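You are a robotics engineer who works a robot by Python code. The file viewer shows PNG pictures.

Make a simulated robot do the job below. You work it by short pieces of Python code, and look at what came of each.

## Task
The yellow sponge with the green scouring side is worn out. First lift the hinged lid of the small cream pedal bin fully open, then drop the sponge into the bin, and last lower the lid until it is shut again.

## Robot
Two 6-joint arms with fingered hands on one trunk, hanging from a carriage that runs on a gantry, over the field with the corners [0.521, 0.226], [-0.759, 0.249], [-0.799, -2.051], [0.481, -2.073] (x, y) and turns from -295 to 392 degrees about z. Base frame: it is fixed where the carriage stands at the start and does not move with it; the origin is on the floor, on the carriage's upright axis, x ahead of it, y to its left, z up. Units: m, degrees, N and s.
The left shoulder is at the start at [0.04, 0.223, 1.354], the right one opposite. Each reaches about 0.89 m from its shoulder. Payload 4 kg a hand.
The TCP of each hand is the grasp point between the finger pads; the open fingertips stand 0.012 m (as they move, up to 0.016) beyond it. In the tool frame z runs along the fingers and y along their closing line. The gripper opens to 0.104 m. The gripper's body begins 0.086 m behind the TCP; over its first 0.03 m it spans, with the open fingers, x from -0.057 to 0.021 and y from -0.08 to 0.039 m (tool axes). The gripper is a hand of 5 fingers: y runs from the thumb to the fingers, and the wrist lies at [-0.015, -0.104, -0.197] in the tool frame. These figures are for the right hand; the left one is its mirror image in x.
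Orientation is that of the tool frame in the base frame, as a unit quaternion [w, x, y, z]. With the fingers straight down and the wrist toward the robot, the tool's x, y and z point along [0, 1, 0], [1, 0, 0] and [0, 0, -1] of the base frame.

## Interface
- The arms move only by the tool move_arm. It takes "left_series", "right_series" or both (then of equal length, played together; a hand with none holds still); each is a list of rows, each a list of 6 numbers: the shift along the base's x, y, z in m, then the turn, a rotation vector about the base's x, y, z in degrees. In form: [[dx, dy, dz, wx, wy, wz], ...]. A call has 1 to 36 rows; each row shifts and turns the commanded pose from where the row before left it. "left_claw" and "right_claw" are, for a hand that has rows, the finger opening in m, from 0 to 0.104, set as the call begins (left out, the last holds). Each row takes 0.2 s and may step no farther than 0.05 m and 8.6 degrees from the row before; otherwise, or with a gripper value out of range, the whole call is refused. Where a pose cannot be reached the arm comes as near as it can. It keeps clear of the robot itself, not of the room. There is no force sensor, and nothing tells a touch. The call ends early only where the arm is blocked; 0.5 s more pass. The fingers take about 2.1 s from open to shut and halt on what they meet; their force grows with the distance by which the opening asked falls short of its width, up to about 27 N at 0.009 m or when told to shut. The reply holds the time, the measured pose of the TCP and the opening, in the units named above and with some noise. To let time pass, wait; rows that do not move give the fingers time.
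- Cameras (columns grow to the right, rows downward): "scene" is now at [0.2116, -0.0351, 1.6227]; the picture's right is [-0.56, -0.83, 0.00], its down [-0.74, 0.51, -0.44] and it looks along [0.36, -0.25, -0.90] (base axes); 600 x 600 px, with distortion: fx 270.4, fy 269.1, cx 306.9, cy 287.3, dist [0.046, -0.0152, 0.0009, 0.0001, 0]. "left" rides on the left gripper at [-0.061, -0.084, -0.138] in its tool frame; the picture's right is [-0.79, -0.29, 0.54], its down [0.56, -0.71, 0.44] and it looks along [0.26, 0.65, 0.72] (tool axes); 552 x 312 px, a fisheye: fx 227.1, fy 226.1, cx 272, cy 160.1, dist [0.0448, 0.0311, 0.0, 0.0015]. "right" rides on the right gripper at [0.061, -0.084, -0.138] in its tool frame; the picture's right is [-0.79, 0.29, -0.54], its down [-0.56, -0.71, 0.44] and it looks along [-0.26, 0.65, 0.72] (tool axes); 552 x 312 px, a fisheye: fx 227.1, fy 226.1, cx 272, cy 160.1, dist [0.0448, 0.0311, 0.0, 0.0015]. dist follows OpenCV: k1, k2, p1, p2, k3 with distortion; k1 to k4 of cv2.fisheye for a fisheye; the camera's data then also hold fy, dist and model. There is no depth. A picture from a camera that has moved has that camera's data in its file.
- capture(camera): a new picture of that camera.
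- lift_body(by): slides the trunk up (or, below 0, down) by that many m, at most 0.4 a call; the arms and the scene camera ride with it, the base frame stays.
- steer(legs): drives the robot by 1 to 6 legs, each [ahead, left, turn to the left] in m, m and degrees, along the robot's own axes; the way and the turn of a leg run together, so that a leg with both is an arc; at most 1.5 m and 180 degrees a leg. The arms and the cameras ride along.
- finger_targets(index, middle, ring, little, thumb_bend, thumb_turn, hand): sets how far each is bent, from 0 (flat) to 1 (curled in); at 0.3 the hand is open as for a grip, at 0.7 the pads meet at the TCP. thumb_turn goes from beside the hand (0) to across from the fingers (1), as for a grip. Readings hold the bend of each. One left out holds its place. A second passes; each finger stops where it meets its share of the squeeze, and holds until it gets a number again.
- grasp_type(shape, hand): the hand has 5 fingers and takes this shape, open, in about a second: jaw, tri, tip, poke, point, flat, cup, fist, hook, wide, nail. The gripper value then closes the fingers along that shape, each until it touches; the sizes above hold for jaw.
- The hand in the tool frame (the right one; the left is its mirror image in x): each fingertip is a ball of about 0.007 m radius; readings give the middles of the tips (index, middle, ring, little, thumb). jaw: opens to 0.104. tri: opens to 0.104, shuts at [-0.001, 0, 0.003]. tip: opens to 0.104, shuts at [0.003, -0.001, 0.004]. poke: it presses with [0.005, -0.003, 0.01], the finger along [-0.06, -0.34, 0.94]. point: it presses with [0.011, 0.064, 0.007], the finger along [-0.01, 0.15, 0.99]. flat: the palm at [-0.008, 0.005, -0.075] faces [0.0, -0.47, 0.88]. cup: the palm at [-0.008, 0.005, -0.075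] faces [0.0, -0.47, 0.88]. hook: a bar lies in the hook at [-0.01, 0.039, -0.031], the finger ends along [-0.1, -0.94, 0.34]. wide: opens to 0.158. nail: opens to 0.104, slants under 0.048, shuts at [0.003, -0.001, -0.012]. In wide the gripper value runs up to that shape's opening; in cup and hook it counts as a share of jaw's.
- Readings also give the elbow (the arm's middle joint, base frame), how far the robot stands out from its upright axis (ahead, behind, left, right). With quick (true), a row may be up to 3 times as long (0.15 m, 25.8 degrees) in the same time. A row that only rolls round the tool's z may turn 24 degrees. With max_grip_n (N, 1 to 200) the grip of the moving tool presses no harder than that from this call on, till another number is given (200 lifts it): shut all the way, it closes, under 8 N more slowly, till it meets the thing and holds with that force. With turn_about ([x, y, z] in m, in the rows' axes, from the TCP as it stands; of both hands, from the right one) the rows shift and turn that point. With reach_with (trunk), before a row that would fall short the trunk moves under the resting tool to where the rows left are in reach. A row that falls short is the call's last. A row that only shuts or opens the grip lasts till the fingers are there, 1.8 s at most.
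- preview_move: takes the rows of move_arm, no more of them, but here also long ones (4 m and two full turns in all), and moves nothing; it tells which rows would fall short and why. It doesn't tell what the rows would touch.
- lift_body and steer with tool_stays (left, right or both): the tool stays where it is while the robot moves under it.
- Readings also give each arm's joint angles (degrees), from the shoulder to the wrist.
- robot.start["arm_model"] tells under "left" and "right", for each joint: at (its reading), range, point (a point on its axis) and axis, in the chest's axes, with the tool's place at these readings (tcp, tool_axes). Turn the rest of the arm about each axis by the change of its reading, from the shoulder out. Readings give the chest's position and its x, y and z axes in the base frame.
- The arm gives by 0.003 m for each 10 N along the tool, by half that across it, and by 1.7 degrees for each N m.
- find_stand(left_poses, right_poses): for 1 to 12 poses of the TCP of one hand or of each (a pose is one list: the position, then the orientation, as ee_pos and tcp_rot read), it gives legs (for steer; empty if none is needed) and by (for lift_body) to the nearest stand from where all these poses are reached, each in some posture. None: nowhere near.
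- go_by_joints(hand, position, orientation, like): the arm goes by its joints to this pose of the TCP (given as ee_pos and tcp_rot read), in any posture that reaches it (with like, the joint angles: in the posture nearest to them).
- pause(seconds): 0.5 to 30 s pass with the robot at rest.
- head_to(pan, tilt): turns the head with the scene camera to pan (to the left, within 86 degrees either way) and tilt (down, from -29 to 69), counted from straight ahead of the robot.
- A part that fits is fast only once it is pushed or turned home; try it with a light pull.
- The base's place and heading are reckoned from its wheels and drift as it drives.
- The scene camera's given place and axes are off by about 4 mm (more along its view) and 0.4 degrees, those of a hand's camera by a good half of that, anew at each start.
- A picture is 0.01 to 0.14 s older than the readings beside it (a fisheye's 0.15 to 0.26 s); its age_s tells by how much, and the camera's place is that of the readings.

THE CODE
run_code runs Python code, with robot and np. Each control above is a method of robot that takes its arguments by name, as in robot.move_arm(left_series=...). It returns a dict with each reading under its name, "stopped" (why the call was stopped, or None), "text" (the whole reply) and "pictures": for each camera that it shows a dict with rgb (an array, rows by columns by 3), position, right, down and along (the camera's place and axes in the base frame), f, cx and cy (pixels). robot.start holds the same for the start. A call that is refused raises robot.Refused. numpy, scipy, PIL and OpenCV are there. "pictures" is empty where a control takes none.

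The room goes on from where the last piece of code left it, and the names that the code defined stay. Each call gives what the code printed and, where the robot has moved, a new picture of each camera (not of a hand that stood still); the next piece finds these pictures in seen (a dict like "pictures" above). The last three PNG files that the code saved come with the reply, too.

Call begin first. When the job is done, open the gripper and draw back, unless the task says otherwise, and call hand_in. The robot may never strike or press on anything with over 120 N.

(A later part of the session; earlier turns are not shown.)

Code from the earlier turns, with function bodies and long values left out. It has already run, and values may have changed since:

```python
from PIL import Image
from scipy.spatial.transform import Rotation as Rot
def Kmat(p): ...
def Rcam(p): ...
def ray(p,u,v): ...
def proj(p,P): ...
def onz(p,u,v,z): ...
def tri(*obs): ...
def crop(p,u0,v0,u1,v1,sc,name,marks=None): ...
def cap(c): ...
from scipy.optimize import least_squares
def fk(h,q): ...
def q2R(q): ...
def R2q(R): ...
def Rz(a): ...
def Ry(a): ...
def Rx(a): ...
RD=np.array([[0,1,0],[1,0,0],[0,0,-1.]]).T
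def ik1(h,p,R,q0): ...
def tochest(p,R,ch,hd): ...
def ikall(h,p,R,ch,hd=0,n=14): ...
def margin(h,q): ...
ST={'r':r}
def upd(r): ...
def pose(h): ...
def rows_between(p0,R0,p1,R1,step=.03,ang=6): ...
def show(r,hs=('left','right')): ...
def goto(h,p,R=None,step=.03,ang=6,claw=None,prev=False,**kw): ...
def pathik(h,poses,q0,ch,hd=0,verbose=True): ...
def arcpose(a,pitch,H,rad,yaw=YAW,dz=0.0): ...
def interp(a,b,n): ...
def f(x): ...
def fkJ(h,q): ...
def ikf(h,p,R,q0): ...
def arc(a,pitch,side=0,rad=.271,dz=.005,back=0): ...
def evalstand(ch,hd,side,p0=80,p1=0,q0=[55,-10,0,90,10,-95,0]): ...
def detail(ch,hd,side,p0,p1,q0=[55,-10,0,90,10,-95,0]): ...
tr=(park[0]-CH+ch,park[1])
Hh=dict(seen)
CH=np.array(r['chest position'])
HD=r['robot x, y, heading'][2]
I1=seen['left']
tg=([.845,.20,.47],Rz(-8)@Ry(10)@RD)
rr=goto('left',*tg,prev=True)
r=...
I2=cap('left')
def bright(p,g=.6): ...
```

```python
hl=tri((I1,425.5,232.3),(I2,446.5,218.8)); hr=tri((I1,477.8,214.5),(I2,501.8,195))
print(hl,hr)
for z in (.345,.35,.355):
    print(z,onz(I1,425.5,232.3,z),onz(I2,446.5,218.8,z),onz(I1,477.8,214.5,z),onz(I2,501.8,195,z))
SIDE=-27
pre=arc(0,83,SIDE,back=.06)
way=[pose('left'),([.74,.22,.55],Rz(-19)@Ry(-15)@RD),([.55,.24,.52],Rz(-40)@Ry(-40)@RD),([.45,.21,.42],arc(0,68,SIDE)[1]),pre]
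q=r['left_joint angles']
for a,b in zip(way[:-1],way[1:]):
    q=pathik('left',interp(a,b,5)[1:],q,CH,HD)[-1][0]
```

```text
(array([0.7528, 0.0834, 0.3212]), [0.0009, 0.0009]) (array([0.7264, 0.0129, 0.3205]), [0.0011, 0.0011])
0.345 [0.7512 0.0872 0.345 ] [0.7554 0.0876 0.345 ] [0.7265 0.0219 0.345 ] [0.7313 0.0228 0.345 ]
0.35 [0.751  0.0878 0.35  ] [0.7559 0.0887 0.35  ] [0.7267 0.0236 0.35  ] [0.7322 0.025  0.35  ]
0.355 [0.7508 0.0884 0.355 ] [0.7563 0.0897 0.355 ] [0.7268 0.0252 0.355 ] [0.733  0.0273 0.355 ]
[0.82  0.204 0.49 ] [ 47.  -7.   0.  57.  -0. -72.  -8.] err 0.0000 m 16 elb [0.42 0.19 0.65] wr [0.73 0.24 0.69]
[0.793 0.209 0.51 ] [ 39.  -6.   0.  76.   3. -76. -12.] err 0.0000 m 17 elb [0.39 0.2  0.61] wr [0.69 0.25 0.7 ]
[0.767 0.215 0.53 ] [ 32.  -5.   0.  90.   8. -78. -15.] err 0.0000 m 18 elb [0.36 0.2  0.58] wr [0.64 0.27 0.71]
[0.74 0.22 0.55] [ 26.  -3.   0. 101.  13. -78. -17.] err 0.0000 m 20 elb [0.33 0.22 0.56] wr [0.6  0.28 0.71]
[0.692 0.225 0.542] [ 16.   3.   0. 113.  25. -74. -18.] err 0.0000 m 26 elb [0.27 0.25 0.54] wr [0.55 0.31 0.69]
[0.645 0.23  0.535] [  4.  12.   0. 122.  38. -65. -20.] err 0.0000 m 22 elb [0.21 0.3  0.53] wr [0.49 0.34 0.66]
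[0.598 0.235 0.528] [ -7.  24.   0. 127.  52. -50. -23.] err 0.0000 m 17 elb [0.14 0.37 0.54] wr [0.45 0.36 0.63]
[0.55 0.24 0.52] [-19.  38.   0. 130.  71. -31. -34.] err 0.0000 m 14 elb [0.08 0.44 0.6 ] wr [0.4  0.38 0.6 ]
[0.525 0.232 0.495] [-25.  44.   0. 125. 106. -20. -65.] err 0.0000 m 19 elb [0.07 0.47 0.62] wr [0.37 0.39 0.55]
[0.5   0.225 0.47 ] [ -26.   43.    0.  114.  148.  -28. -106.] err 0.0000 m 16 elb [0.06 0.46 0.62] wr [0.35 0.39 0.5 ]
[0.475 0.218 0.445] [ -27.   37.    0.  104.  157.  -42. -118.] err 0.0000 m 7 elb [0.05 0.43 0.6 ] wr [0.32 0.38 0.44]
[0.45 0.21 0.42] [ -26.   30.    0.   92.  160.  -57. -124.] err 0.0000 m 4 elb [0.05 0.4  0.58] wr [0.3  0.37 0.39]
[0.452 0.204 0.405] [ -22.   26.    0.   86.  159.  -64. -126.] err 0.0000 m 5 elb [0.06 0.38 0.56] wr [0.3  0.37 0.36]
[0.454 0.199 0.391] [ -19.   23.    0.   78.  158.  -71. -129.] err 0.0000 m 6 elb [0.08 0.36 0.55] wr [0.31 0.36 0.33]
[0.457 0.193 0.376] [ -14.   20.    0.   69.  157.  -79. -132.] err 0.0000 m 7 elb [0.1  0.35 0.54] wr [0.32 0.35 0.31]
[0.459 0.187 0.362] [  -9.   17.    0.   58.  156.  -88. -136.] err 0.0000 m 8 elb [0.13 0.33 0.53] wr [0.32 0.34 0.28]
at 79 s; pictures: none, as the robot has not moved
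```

```python
def pit(a): return 83-86*a/105
q=pathik('left',interp(pose('left'),arc(60,pit(60),SIDE,back=.03),6),r['left_joint angles'],CH,HD)[-1][0]
q=pathik('left',[arc(a,pit(a),SIDE,back=.03+.025*(a<25)) for a in range(54,-1,-6)],q,CH,HD)[-1][0]
print('real arc')
q=pathik('left',[arc(a,pit(a),SIDE) for a in range(0,113,8)],q,CH,HD)[-1][0]
crop(Hh['scene'],255,275,355,400,8,'a.png'); crop(bright(Hh['right'],.8),155,70,295,180,8,'b.png')
```

```text
[0.846 0.199 0.47 ] [ 63.  -7.   0.  24.  -2. -60.  -3.] err 0.0000 m 16 elb [0.47 0.19 0.73] wr [0.78 0.22 0.68]
[0.802 0.182 0.498] [ 43.  -8.   0.  67.   5. -76.  -7.] err 0.0000 m 15 elb [0.41 0.19 0.63] wr [0.71 0.24 0.7 ]
[0.757 0.165 0.526] [ 32.  -7.   0.  89.  13. -80.  -8.] err 0.0000 m 16 elb [0.36 0.19 0.59] wr [0.65 0.25 0.7 ]
[0.712 0.149 0.554] [ 23.  -7.   0. 106.  22. -81.  -8.] err 0.0000 m 16 elb [0.31 0.19 0.56] wr [0.59 0.26 0.7 ]
[0.667 0.132 0.582] [ 15.  -5.   0. 119.  32. -79.  -8.] err 0.0000 m 18 elb [0.27 0.2  0.54] wr [0.53 0.27 0.7 ]
[0.622 0.116 0.609] [  7.  -3.   0. 129.  42. -73.  -8.] err 0.0000 m 15 elb [0.22 0.21 0.52] wr [0.49 0.27 0.69]
[0.598 0.124 0.593] [ -1.   2.   0. 132.  48. -63. -12.] err 0.0000 m 12 elb [0.17 0.24 0.51] wr [0.46 0.28 0.66]
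[0.575 0.132 0.574] [ -9.   7.   0. 133.  56. -52. -19.] err 0.0000 m 11 elb [0.13 0.27 0.52] wr [0.43 0.29 0.62]
[0.554 0.14  0.553] [-16.  12.   0. 132.  68. -41. -30.] err 0.0000 m 12 elb [0.09 0.3  0.53] wr [0.4  0.3  0.59]
[0.536 0.146 0.529] [-21.  19.   0. 129.  88. -32. -49.] err 0.0000 m 15 elb [0.06 0.34 0.54] wr [0.38 0.31 0.55]
[0.52  0.152 0.504] [-23.  25.   0. 122. 118. -29. -78.] err 0.0000 m 22 elb [0.05 0.37 0.56] wr [0.37 0.31 0.5 ]
[0.491 0.174 0.487] [ -25.   32.    0.  112.  150.  -36. -108.] err 0.0000 m 14 elb [0.05 0.41 0.58] wr [0.34 0.34 0.47]
[0.479 0.178 0.457] [ -24.   28.    0.  102.  155.  -48. -118.] err 0.0000 m 9 elb [0.05 0.39 0.57] wr [0.33 0.34 0.42]
[0.47  0.181 0.425] [ -21.   24.    0.   90.  156.  -60. -124.] err 0.0000 m 8 elb [0.06 0.37 0.55] wr [0.32 0.34 0.37]
[0.465 0.183 0.393] [ -16.   20.    0.   76.  157.  -73. -130.] err 0.0000 m 7 elb [0.09 0.35 0.54] wr [0.32 0.34 0.33]
[0.462 0.184 0.361] [  -9.   17.    0.   58.  156.  -87. -136.] err 0.0000 m 8 elb [0.13 0.33 0.53] wr [0.33 0.34 0.28]
real arc
[0.5   0.144 0.355] [  -3.   12.    0.   53.  151.  -86. -137.] err 0.0000 m 13 elb [0.16 0.3  0.52] wr [0.36 0.3  0.27]
[0.503 0.143 0.393] [ -12.   15.    0.   77.  149.  -68. -127.] err 0.0000 m 15 elb [0.11 0.32 0.53] wr [0.36 0.3  0.33]
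[0.511 0.14  0.43 ] [ -17.   17.    0.   94.  144.  -52. -115.] err 0.0000 m 20 elb [0.08 0.33 0.54] wr [0.36 0.3  0.39]
[0.524 0.136 0.465] [-20.  19.   0. 109. 130. -39. -97.] err 0.0000 m 34 elb [0.07 0.34 0.54] wr [0.37 0.3  0.45]
[0.541 0.13  0.498] [-19.  15.   0. 121. 100. -34. -66.] err 0.0000 m 23 elb [0.07 0.32 0.54] wr [0.39 0.29 0.5 ]
[0.563 0.122 0.528] [-15.   8.   0. 127.  72. -42. -40.] err 0.0000 m 17 elb [0.09 0.27 0.52] wr [0.41 0.28 0.56]
[0.588 0.113 0.555] [ -8.   1.   0. 129.  55. -54. -25.] err 0.0000 m 15 elb [0.13 0.23 0.51] wr [0.44 0.27 0.6 ]
[0.617 0.103 0.577] [  2.  -5.   0. 127.  44. -66. -16.] err 0.0000 m 17 elb [0.19 0.2  0.52] wr [0.48 0.26 0.65]
[0.648 0.092 0.596] [ 11. -10.   0. 123.  35. -76. -11.] err 0.0000 m 13 elb [0.25 0.17 0.53] wr [0.52 0.25 0.69]
[0.681 0.081 0.609] [ 21. -13.   0. 115.  29. -83.  -7.] err 0.0000 m 10 elb [0.3  0.16 0.56] wr [0.56 0.23 0.72]
[0.716 0.069 0.618] [ 30. -14.   0. 105.  24. -87.  -4.] err 0.0000 m 9 elb [0.34 0.15 0.58] wr [0.61 0.22 0.75]
[0.751 0.056 0.621] [ 38. -15.   0.  92.  22. -88.  -1.] err 0.0000 m 8 elb [0.38 0.15 0.62] wr [0.66 0.2  0.77]
[0.787 0.044 0.619] [ 48. -15.   0.  76.  20. -87.   1.] err 0.0000 m 8 elb [0.42 0.15 0.66] wr [0.71 0.18 0.78]
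[0.822 0.031 0.612] [ 59. -14.   0.  55.  20. -82.   2.] err 0.0000 m 9 elb [0.45 0.15 0.71] wr [0.76 0.16 0.78]
[0.856 0.02  0.599] [ 78. -14.   0.  15.  24. -65.  -1.] err 0.0102 m 9 elb [0.49 0.16 0.82] wr [0.8  0.14 0.78]
at 79 s; pictures: a.png, b.png
```

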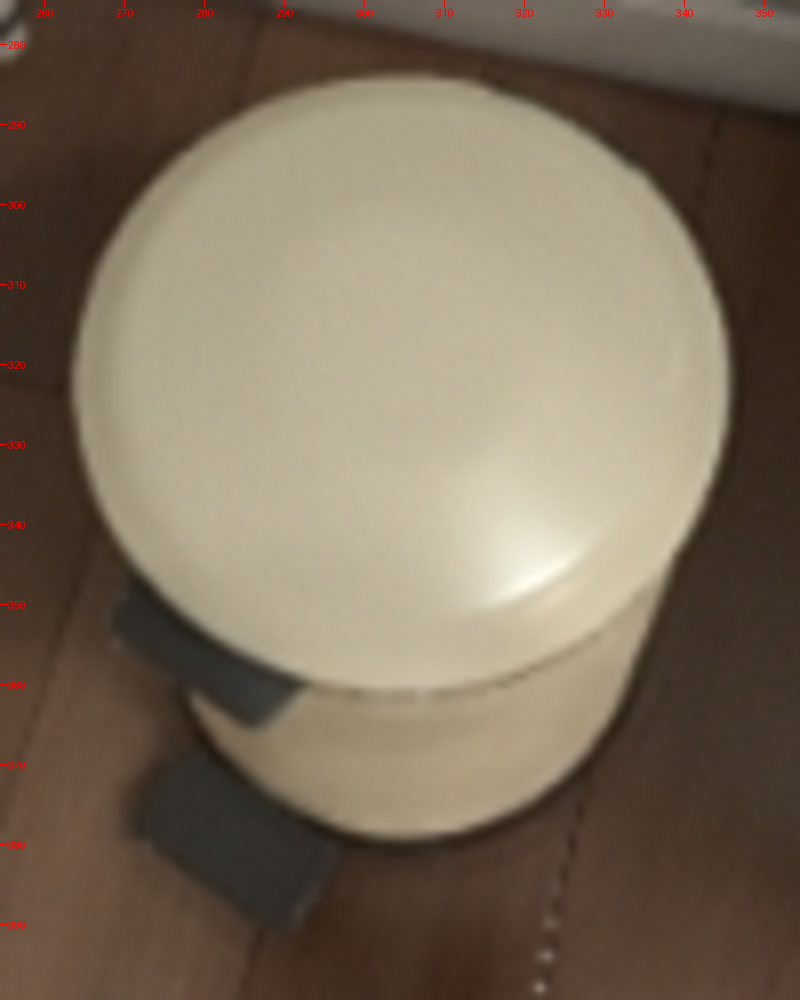

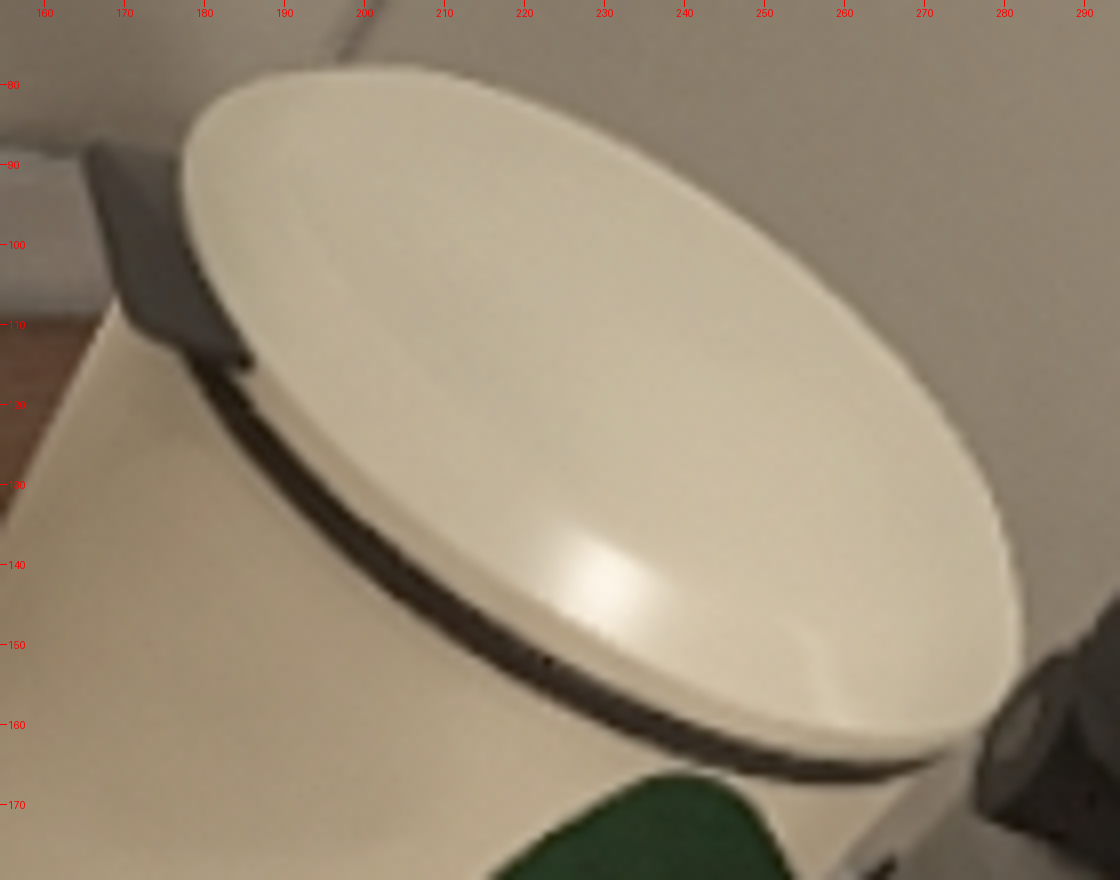

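```python
def follow(h,ways,step=.025,ang=5,prev=False,claw=None,**kw):
    p,R=pose(h); rows=[]
    for w in ways:
        rows+=rows_between(p,R,w[0],w[1],step,ang); p,R=np.array(w[0]),w[1]
    if prev:
        t=robot.preview_move(**{h+'_series':rows[:36]})['text']; print(len(rows),t); return 'every row' in t
    for i in range(0,len(rows),36):
        a={h+'_series':rows[i:i+36]}
        if claw is not None: a[h+'_claw']=claw
        rr=upd(robot.move_arm(**a,**kw))
        if rr['stopped']: break
    show(rr,(h,)); print('  err',pose(h)[0]-p,np.degrees(Rot.from_matrix(pose(h)[1]@R.T).as_rotvec()).round(1)); return rr
V=[]
r=follow('left',[arc(60,pit(60),SIDE,back=.03)]); robot.pause(seconds=.5); V.append(cap('left'))
w=[arc(a,pit(a),SIDE,back=.03) for a in (54,48,42,36,30)]+[arc(a,pit(a),SIDE,back=.055) for a in (24,18)]
if follow('left',w,prev=True):
    r=follow('left',w); robot.pause(seconds=.5); V.append(cap('left'))
Image.fromarray(V[0]['rgb']).save('a.png')
```

```text
t 81.8 stopped None chest [0.116, 0.0069, 0.8597] [0.1177, 0.0065, 1.2]
  left [0.622, 0.1163, 0.6097] [0.359, 0.798, 0.484, -0.014] gap 0.1036 q [6.3, -3.4, 0.0, 129.9, 40.9, -73.2, -8.4] elb [0.2214, 0.2118, 0.5205]
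  err [-0.0003  0.0005  0.0003] [ 0.3 -0.3  0.3]
14 every row is in reach
left fingertips at the last pose, as now bent (base frame): [[0.493, 0.161, 0.512], [0.508, 0.175, 0.509], [0.52, 0.192, 0.507], [0.525, 0.222, 0.505], [0.459, 0.184, 0.402]]
t 85.7 stopped None chest [0.1161, 0.0071, 0.8597] [0.1177, 0.0065, 1.2]
  left [0.4796, 0.1767, 0.4569] [0.559, 0.731, 0.358, 0.158] gap 0.1036 q [-24.3, 27.3, 0.0, 101.6, 154.8, -48.3, -117.8] elb [0.0491, 0.3863, 0.5677]
  err [ 0.0004 -0.0012  0.0002] [-0.3 -0.2 -0.1]
at 86 s; pictures: scene, left, a.png
```

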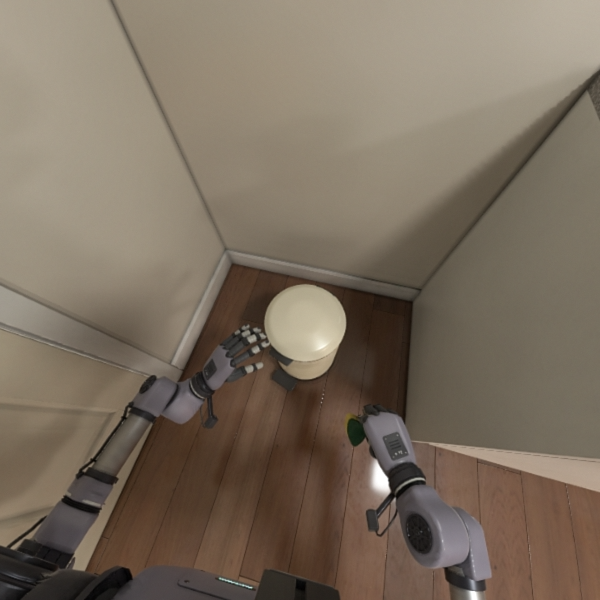

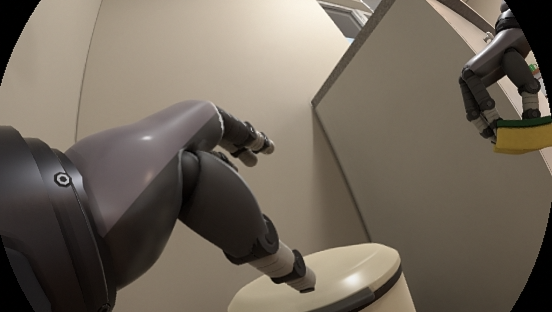

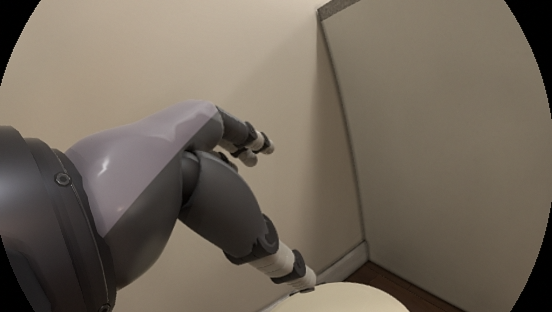

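```python
w=[arc(a,pit(a),SIDE,back=.06) for a in (12,6)]
r=follow('left',w); robot.pause(seconds=.5); V.append(cap('left'))
r=follow('left',[arc(0,pit(0),SIDE,back=.06)]); robot.pause(seconds=.5); V.append(cap('left'))
J={c:cap(c) for c in ('right','scene')}
crop(bright(V[2],.8),290,170,420,290,8,'a.png'); crop(bright(V[3],.8),270,130,400,250,8,'b.png'); crop(bright(J['right'],.8),90,20,230,150,8,'c.png')
```

```text
t 87.6 stopped None chest [0.1162, 0.007, 0.8597] [0.1177, 0.0065, 1.2]
  left [0.4606, 0.1864, 0.395] [0.602, 0.703, 0.318, 0.206] gap 0.1036 q [-17.3, 20.8, 0.0, 77.0, 157.2, -73.0, -130.1] elb [0.081, 0.3514, 0.5442]
  err [-0.0009 -0.0001  0.0007] [0.3 0.2 0. ]
t 89.0 stopped None chest [0.1164, 0.0068, 0.8598] [0.1177, 0.0065, 1.2]
  left [0.4597, 0.1893, 0.3615] [0.629, 0.682, 0.296, 0.229] gap 0.1036 q [-9.0, 17.3, 0.0, 57.7, 156.3, -88.0, -135.6] elb [0.1255, 0.3336, 0.5295]
  err [ 0.0009  0.0019 -0.    ] [-0.3  0.  -0. ]
at 90 s; pictures: scene, left, a.png, b.png, c.png
```

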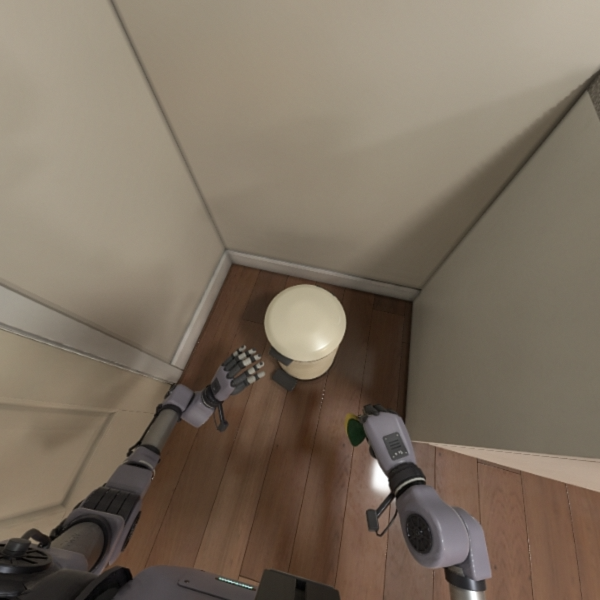

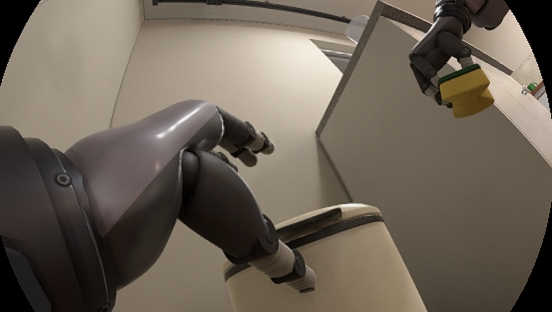

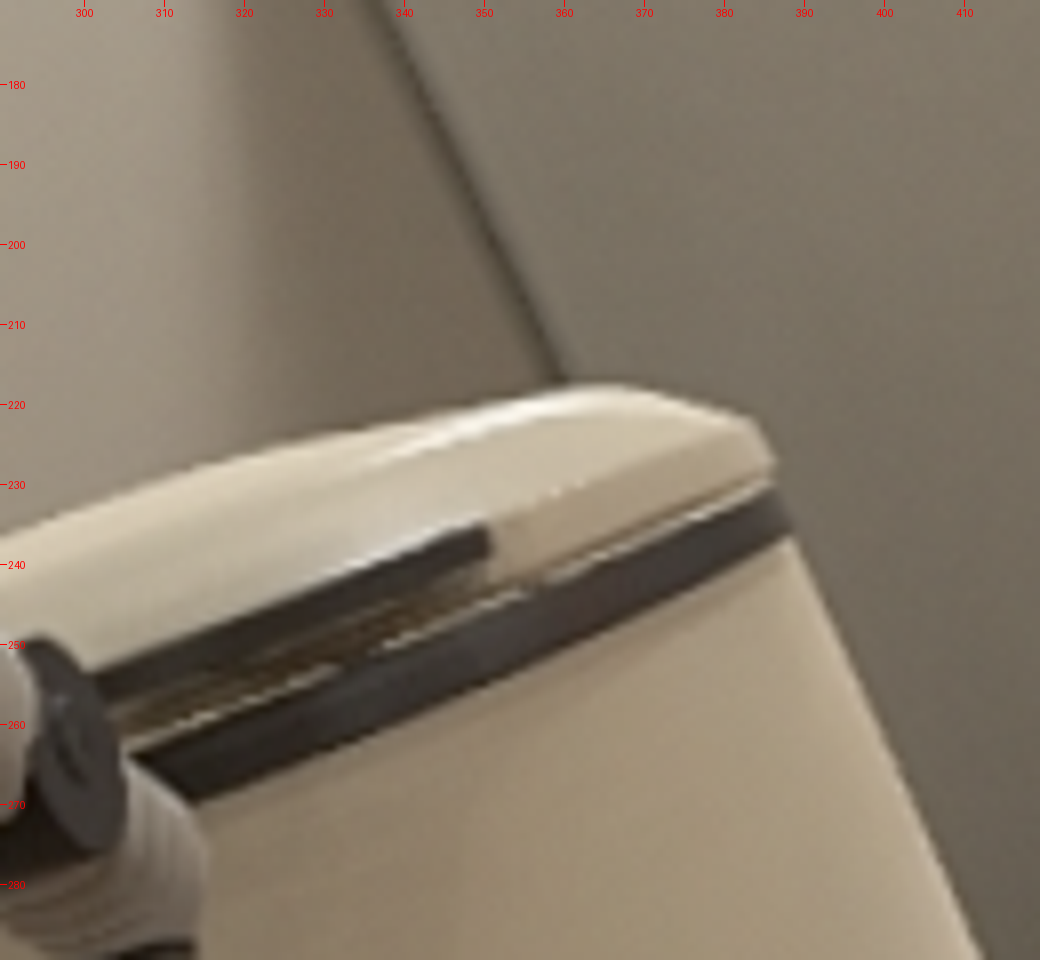

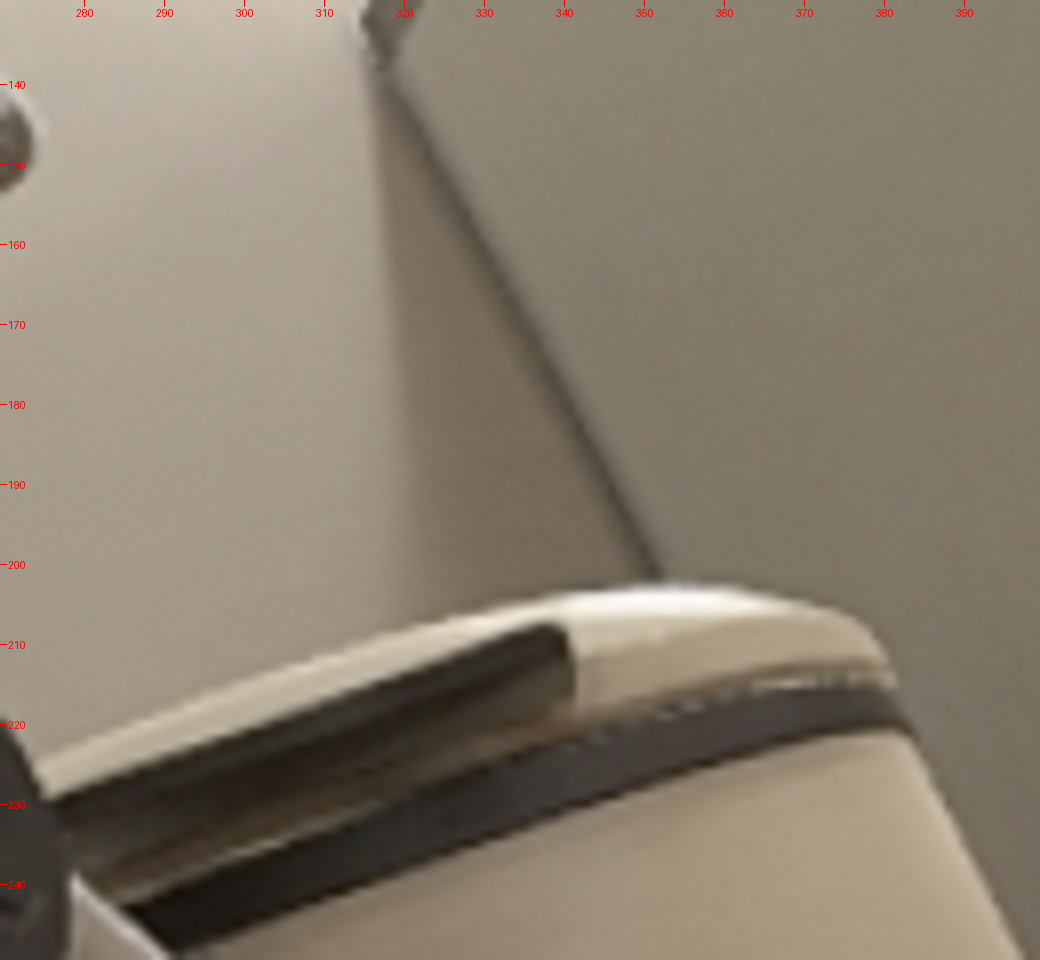

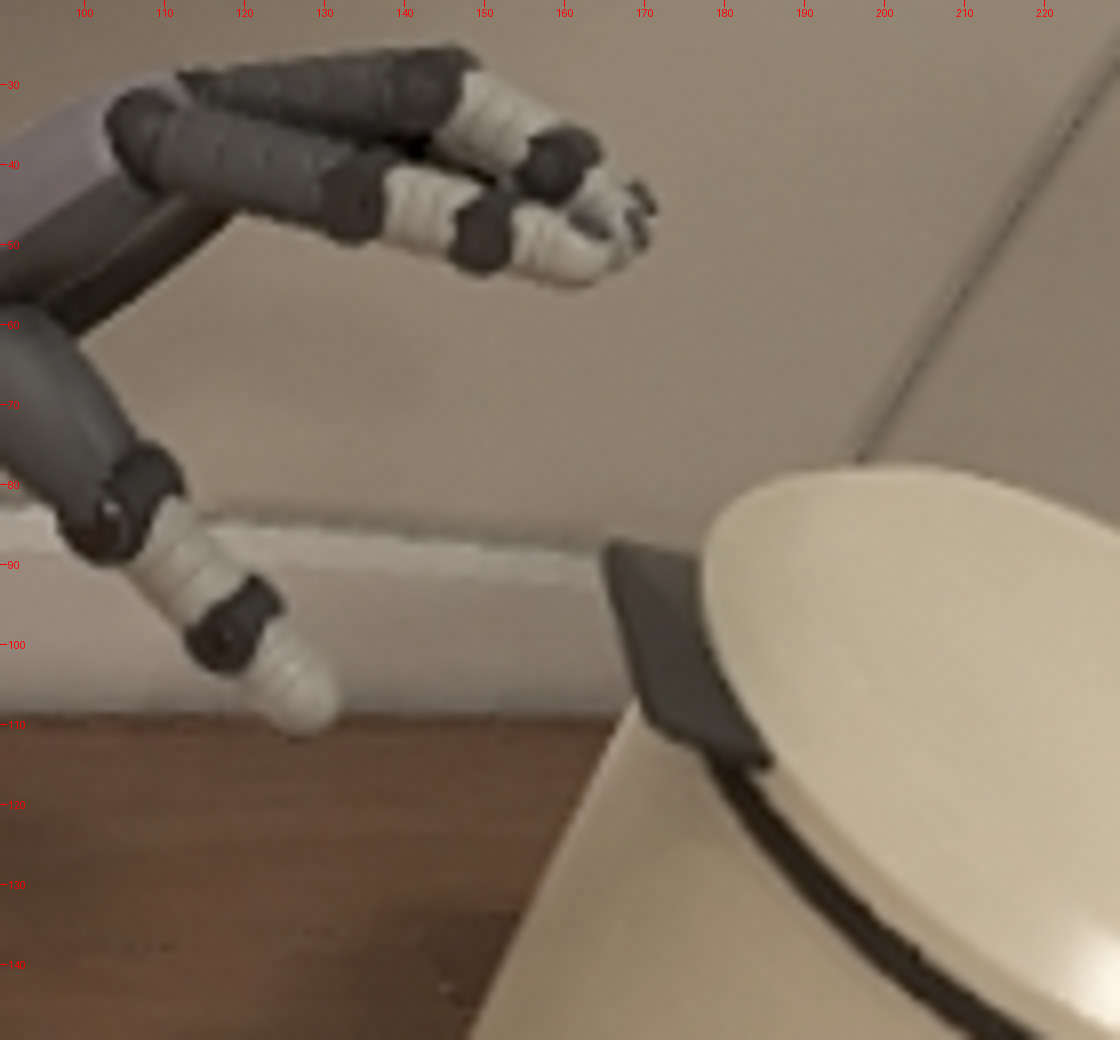

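```python
r=upd(robot.move_arm(left_series=[[0]*6]*2,left_claw=0.04,max_grip_n=5))
print(r['left_fingertips'],r['left_bend'])
r=upd(robot.finger_targets(ring=0.3,little=0.3,hand='left')); print(r['left_fingertips'],r['left_bend'],r['left_finger_gap'])
robot.pause(seconds=.5)
def tips(h='left'):
    p,R=pose(h); return np.array(ST['r'][h+'_fingertips'])@R.T+p
def binmodel(BC=BC,YAW=YAW,a=0,Hn=None,Rl=.127):
    th=np.radians(np.arange(0,360,10)); c=np.c_[Rl*np.cos(th),Rl*np.sin(th),0*th]
    tab=np.array([[-.151,.034,.007],[-.151,-.034,.007],[-.121,.038,.007],[-.121,-.038,.007]])
    P=np.r_[c,tab]; h=np.array([.127,0,0]) if Hn is None else Hn
    P=(P-h)@Ry(a).T+h
    return P@Rz(YAW).T+BC
K={c:cap(c) for c in ('left','right','scene')}; TK=tips()
mk=np.r_[TK,binmodel()]
crop(bright(K['left'],.8),220,130,400,290,6,'a.png',mk); crop(bright(K['right'],.8),110,30,290,180,6,'b.png',mk); crop(K['scene'],230,275,355,400,8,'c.png',mk)
```

```text
[[-0.0077, 0.0275, 0.0045], [0.0102, 0.0269, 0.0042], [0.0278, 0.0278, 0.0006], [0.0488, 0.0281, -0.0121], [-0.0001, -0.028, 0.0033]] [0.55, 0.54, 0.54, 0.54, 0.55, 1.0]
[[-0.0077, 0.0275, 0.0045], [0.0102, 0.0269, 0.0042], [0.0294, 0.0398, 0.0011], [0.0504, 0.0369, -0.0129], [-0.0001, -0.028, 0.0033]] [0.55, 0.55, 0.44, 0.48, 0.54, 1.0] 0.0404
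at 94 s; pictures: scene, left, a.png, b.png, c.png
```

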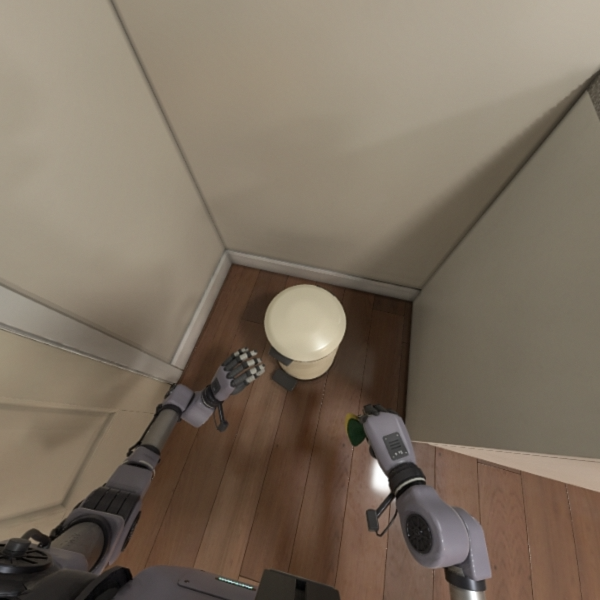

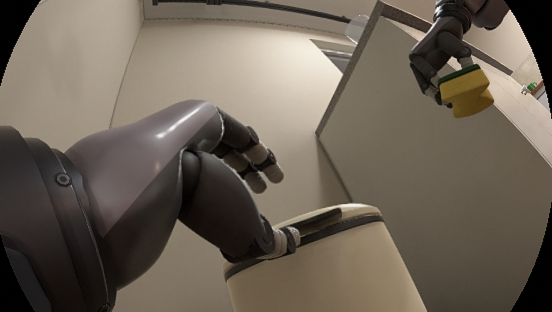

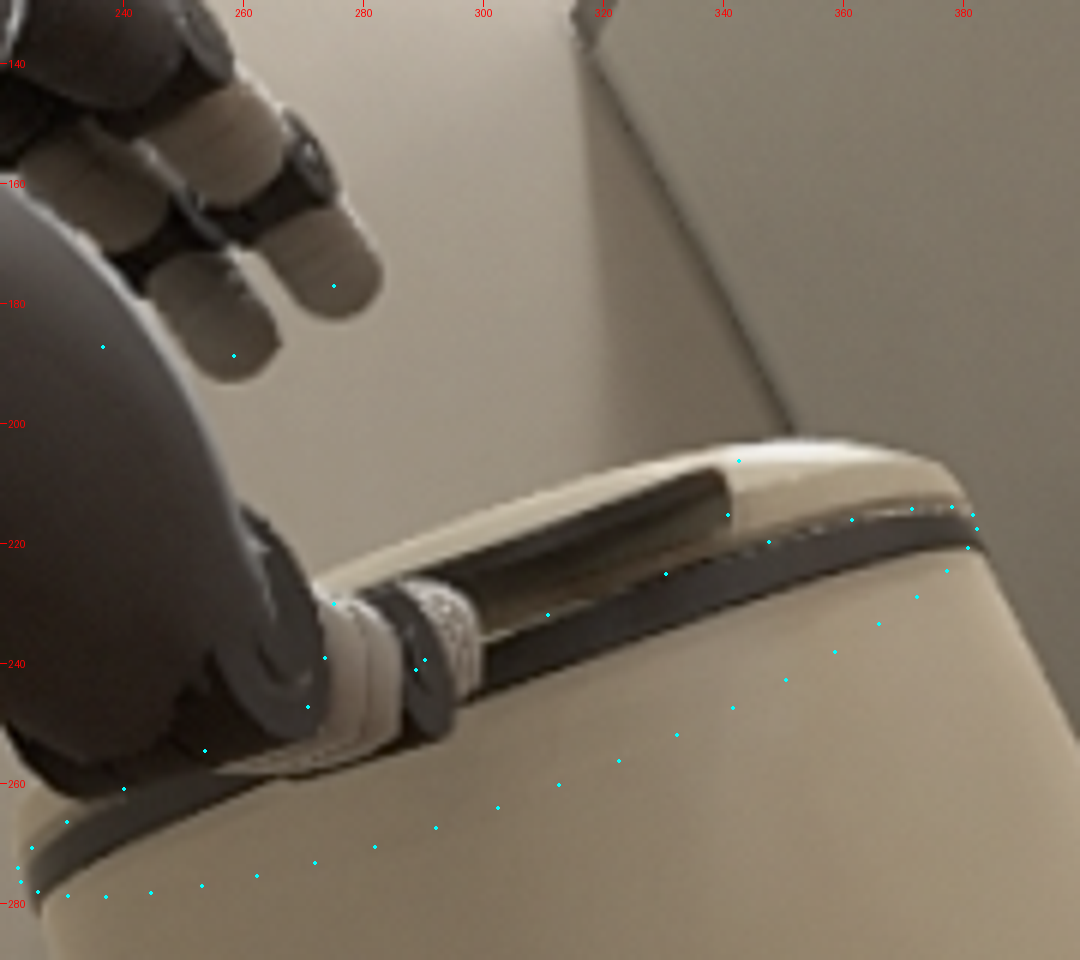

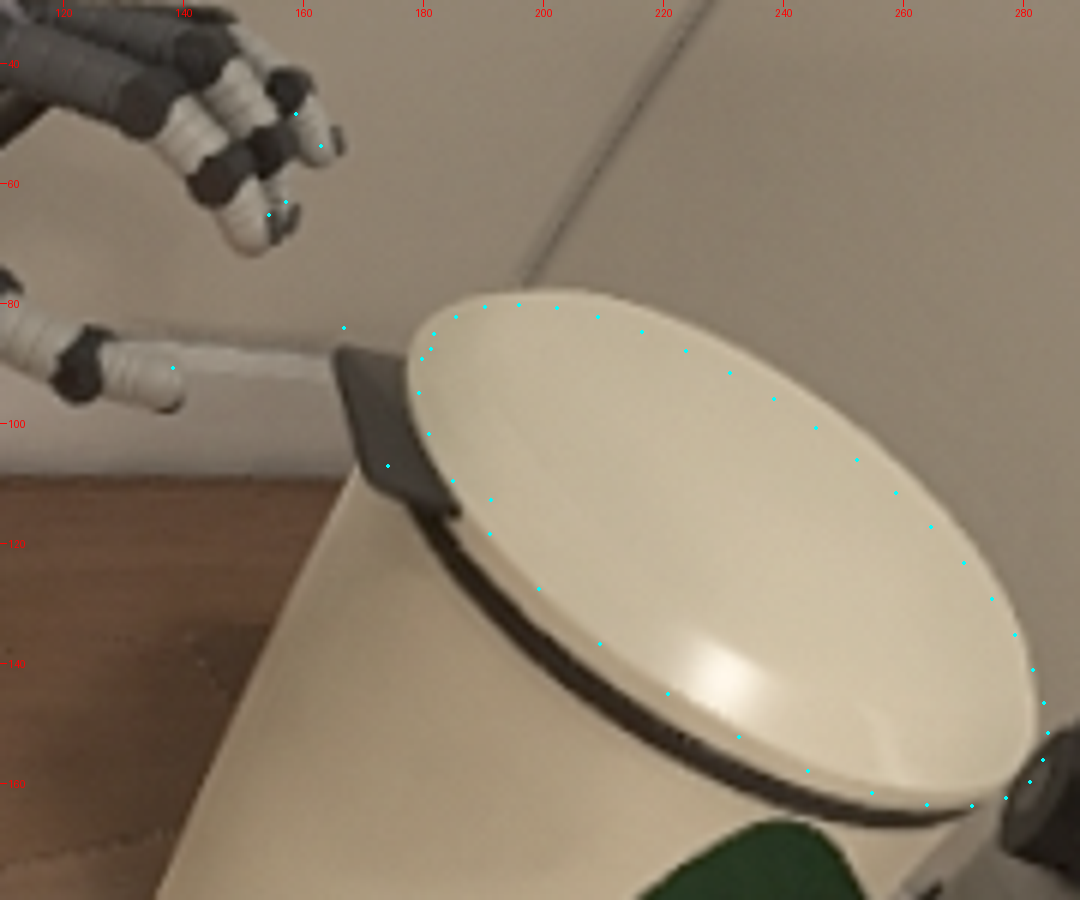

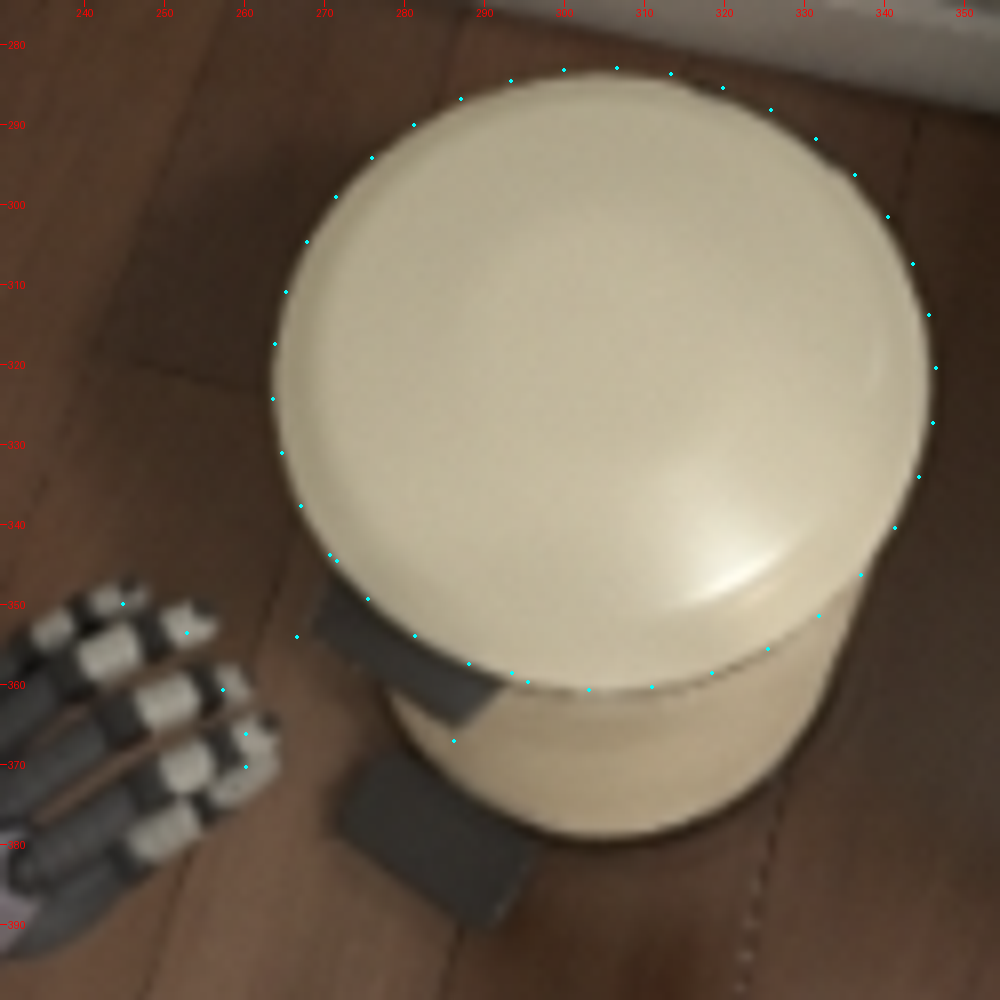

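```python
OFF={'left':(-.3,-2.0),'right':(-2.4,2.6),'scene':(.8,-.3)}
def cor(p,c):
    p=dict(p); p['cx']=p['cx']+OFF[c][0]; p['cy']=p['cy']+OFF[c][1]; return p
kl,kr,ks=cor(K['left'],'left'),cor(K['right'],'right'),cor(K['scene'],'scene'); v2=cor(V[2],'left')
oR=tri((kl,339.5,206.8),(v2,350.5,234.5),(kr,170.5,109.3),(ks,286.7,365.7)); print('outR',oR)
oL=tri((kr,164.8,87.3),(ks,268,353)); print('outL',oL,onz(ks,268,353,oR[0][2]),onz(kr,164.8,87.3,oR[0][2]))
iR=tri((kr,186.3,114.5),(ks,292.5,359.5)); print('inR',iR)
iL=tri((kr,177.3,89),(ks,271,346.3)); print('inL',iL)
obs=[(kr,u,v) for u,v in [(190,125),(200,135.5),(210,143.8),(220,150.3),(230,156.3),(240,160.3),(250,163.3),(260,164.6),(270,163.8)]]+[(kl,u,v) for u,v in [(310,231.5),(330,224.3),(350,218.5),(370,214.5),(240,260.5)]]
sil=[(ks,u,v) for u,v in [(263.4,322),(345.8,322),(305,283.6),(304,360.5),(270,344.3),(276,294),(338,299),(336,346.5)]]
def f(x): return [np.linalg.norm(onz(p,u,v,x[2])[:2]-x[:2])-x[3] for p,u,v in obs[:9]]+[np.linalg.norm(onz(p,u,v,x[2]+.005)[:2]-x[:2])-x[3] for p,u,v in sil]
o=least_squares(f,[.62,.1,.35,.13]); print(o.x,np.round(o.fun,4))
i1,i2=cor(I1,'left'),cor(I2,'left')
for z in (.35,.355):
    print(z,onz(i1,425.5,232.3,z),onz(i2,446.5,218.8,z),onz(i1,477.8,214.5,z),onz(i2,501.8,195,z))
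mk=binmodel()+[0,0,.005]
crop(bright(i1,.8),360,195,552,312,5,'a.png',mk); crop(bright(i2,.8),360,180,552,312,5,'b.png',mk)
```

```text
outR (array([0.4809, 0.1181, 0.3555]), [0.0005, 0.0005, 0.0014, 0.0014])
outL (array([0.5039, 0.1794, 0.3559]), [0.0009, 0.0009]) [0.5047 0.1789 0.3555] [0.5037 0.1805 0.3555]
inR (array([0.5026, 0.1054, 0.3563]), [0.0006, 0.0006])
inL (array([0.5253, 0.1745, 0.3592]), [0.0013, 0.0013])
[0.6293 0.1016 0.3476 0.1255] [-0.0011  0.0003  0.001   0.0005  0.0015  0.0001 -0.0007 -0.0019 -0.0015
 -0.0009  0.0011 -0.0007 -0.0006  0.001   0.0003  0.0015  0.    ]
0.35 [0.7488 0.089  0.35  ] [0.7541 0.0899 0.35  ] [0.7246 0.025  0.35  ] [0.7305 0.0264 0.35  ]
0.355 [0.7486 0.0897 0.355 ] [0.7546 0.0909 0.355 ] [0.7248 0.0266 0.355 ] [0.7314 0.0286 0.355 ]
at 94 s; pictures: a.png, b.png
```

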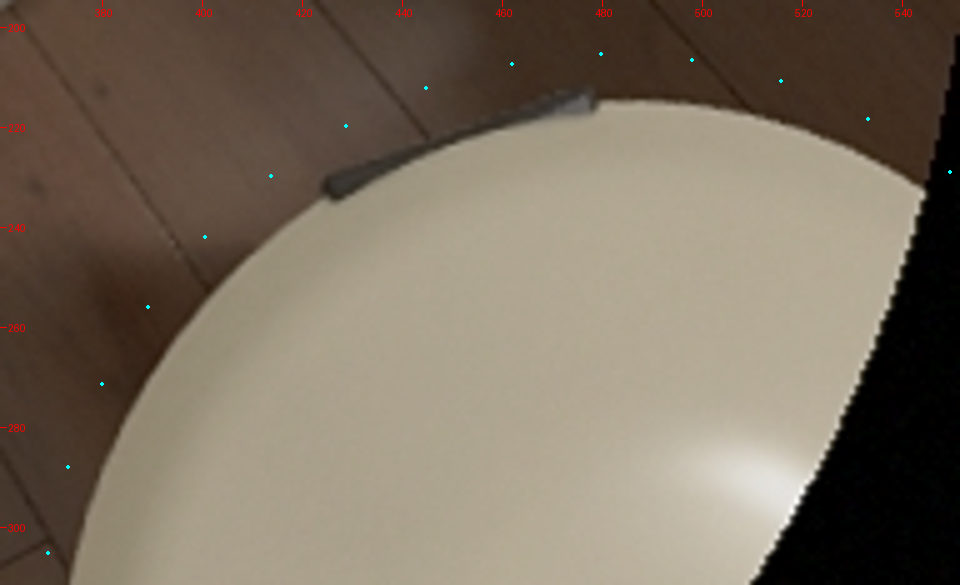

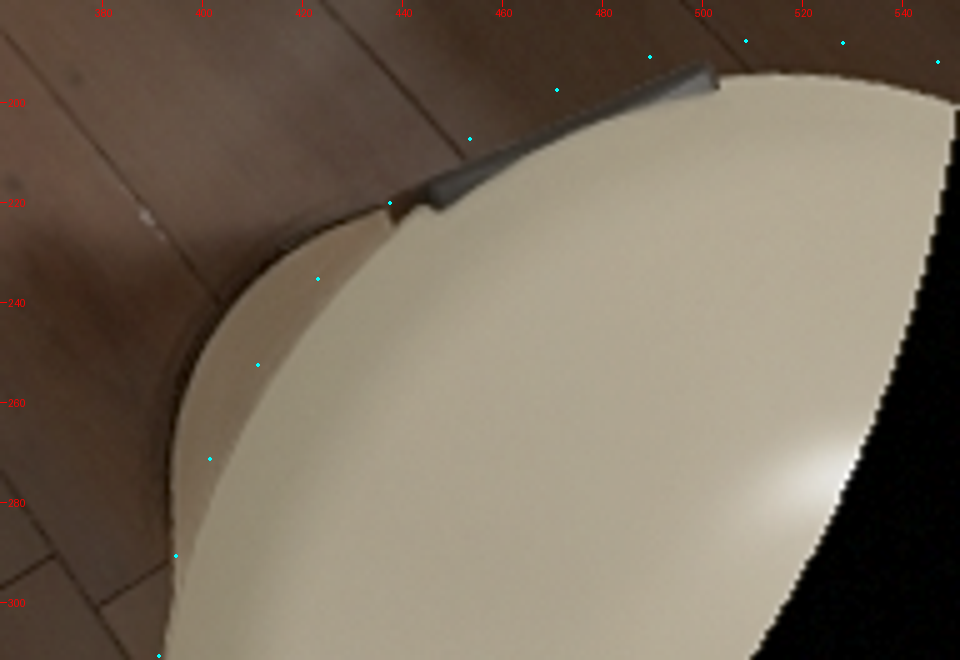

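```python
r=upd(robot.move_arm(left_series=[[0]*6],max_grip_n=20))
r=upd(robot.finger_targets(index=.55,middle=.55,ring=.45,little=.3,thumb_bend=.68,hand='left'))
r=upd(robot.pause(seconds=.7)); print(r['left_fingertips'],r['left_bend'],r['left_finger_gap'])
TH=np.array(r['left_fingertips'][4])
YAW=-20.2; TABM=np.array([.4925,.1487,.35]); LEN=.266
H=TABM+Rz(YAW)@[LEN,0,0]; print(H)
def pit(a): return 85-.9*a
def tp(a,inn=.007,dz=-.0065,lat=0.004,back=0,side=None):
    R=Rz(YAW)@Ry(-pit(a))@RD@Ry(SIDE if side is None else side)
    t=H+Rz(YAW)@Ry(a)@np.array([-(LEN-inn),lat,dz])
    return t-R@TH-back*R[:,2],R
q=pathik('left',[tp(a) for a in range(0,121,10)],r['left_joint angles'],CH,HD)[-1][0]
r=follow('left',[tp(0,dz=-.012,back=.022)],step=.012); robot.pause(seconds=.5)
def look(tag='',lb=(220,130,400,290),rb=(110,30,250,150),extra=None):
    global K
    K={c:cor(cap(c),c) for c in ('left','right','scene')}
    mk=tips() if extra is None else np.r_[tips(),extra]
    crop(bright(K['left'],.8),*lb,6,'a.png',mk); crop(bright(K['right'],.8),*rb,7,'b.png',mk)
def tabpts(a):
    P=np.array([[-LEN,.033,.006],[-LEN,-.033,.006],[-LEN+.023,.0365,.006],[-LEN+.023,-.0365,.006]])
    return P@(Rz(YAW)@Ry(a)).T+H
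look(extra=tabpts(0)); crop(K['scene'],240,320,320,400,12,'c.png',np.r_[tips(),tabpts(0)])
```

```text
[[-0.0077, 0.0275, 0.0045], [0.0103, 0.0263, 0.0031], [0.0283, 0.0393, -0.0005], [0.0549, 0.0536, -0.0182], [-0.0027, -0.0112, 0.0027]] [0.55, 0.55, 0.45, 0.3, 0.68, 1.0] 0.0228
[0.7421 0.0569 0.35  ]
[0.502 0.154 0.355] [   1.   13.    0.   47.  151.  -91. -137.] err 0.0000 m 13 elb [0.18 0.31 0.52] wr [0.37 0.31 0.27]
[0.506 0.152 0.4  ] [ -12.   16.    0.   79.  150.  -67. -125.] err 0.0000 m 14 elb [0.11 0.33 0.53] wr [0.36 0.31 0.34]
[0.517 0.148 0.443] [ -18.   20.    0.   99.  141.  -47. -109.] err 0.0000 m 23 elb [0.08 0.35 0.54] wr [0.37 0.31 0.41]
[0.536 0.141 0.484] [-19.  19.   0. 117. 113. -34. -76.] err 0.0000 m 27 elb [0.07 0.34 0.54] wr [0.38 0.31 0.49]
[0.561 0.132 0.521] [-15.  11.   0. 126.  74. -41. -39.] err 0.0000 m 18 elb [0.09 0.29 0.52] wr [0.41 0.3  0.55]
[0.591 0.121 0.552] [ -6.   2.   0. 128.  53. -57. -21.] err 0.0000 m 16 elb [0.15 0.24 0.51] wr [0.45 0.28 0.61]
[0.626 0.108 0.578] [  6.  -5.   0. 125.  41. -73. -11.] err 0.0000 m 18 elb [0.22 0.2  0.52] wr [0.5  0.27 0.67]
[0.665 0.093 0.596] [ 18. -10.   0. 117.  32. -85.  -6.] err 0.0000 m 13 elb [0.29 0.17 0.55] wr [0.55 0.25 0.71]
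[0.707 0.078 0.608] [ 30. -13.   0. 105.  25. -91.  -2.] err 0.0000 m 10 elb [0.35 0.16 0.58] wr [0.61 0.22 0.75]
[0.749 0.062 0.611] [ 41. -14.   0.  88.  21. -93.   1.] err 0.0000 m 9 elb [0.4  0.15 0.63] wr [0.68 0.2  0.77]
[0.792 0.047 0.606] [ 54. -14.   0.  64.  20. -90.   3.] err 0.0000 m 9 elb [0.44 0.15 0.69] wr [0.74 0.17 0.78]
[0.833 0.032 0.594] [ 79. -13.   0.  15.  23. -71.   0.] err 0.0059 m 10 elb [0.49 0.16 0.82] wr [0.8  0.15 0.78]
[0.871 0.018 0.574] [ 77. -15.   0.  14.  19. -67.   6.] err 0.0543 m 8 elb [0.48 0.15 0.82] wr [0.8  0.13 0.77]
t 97.4 stopped None chest [0.1161, 0.0072, 0.8597] [0.1177, 0.0066, 1.2]
  left [0.4842, 0.1669, 0.3515] [0.637, 0.679, 0.279, 0.236] gap 0.0228 q [-0.6, 14.1, 0.0, 46.2, 152.2, -93.4, -138.0] elb [0.1792, 0.3118, 0.5237]
  err [-0.0024 -0.0027  0.0005] [ 0.2 -0.2 -0.1]
at 98 s; pictures: scene, left, a.png, b.png, c.png
```

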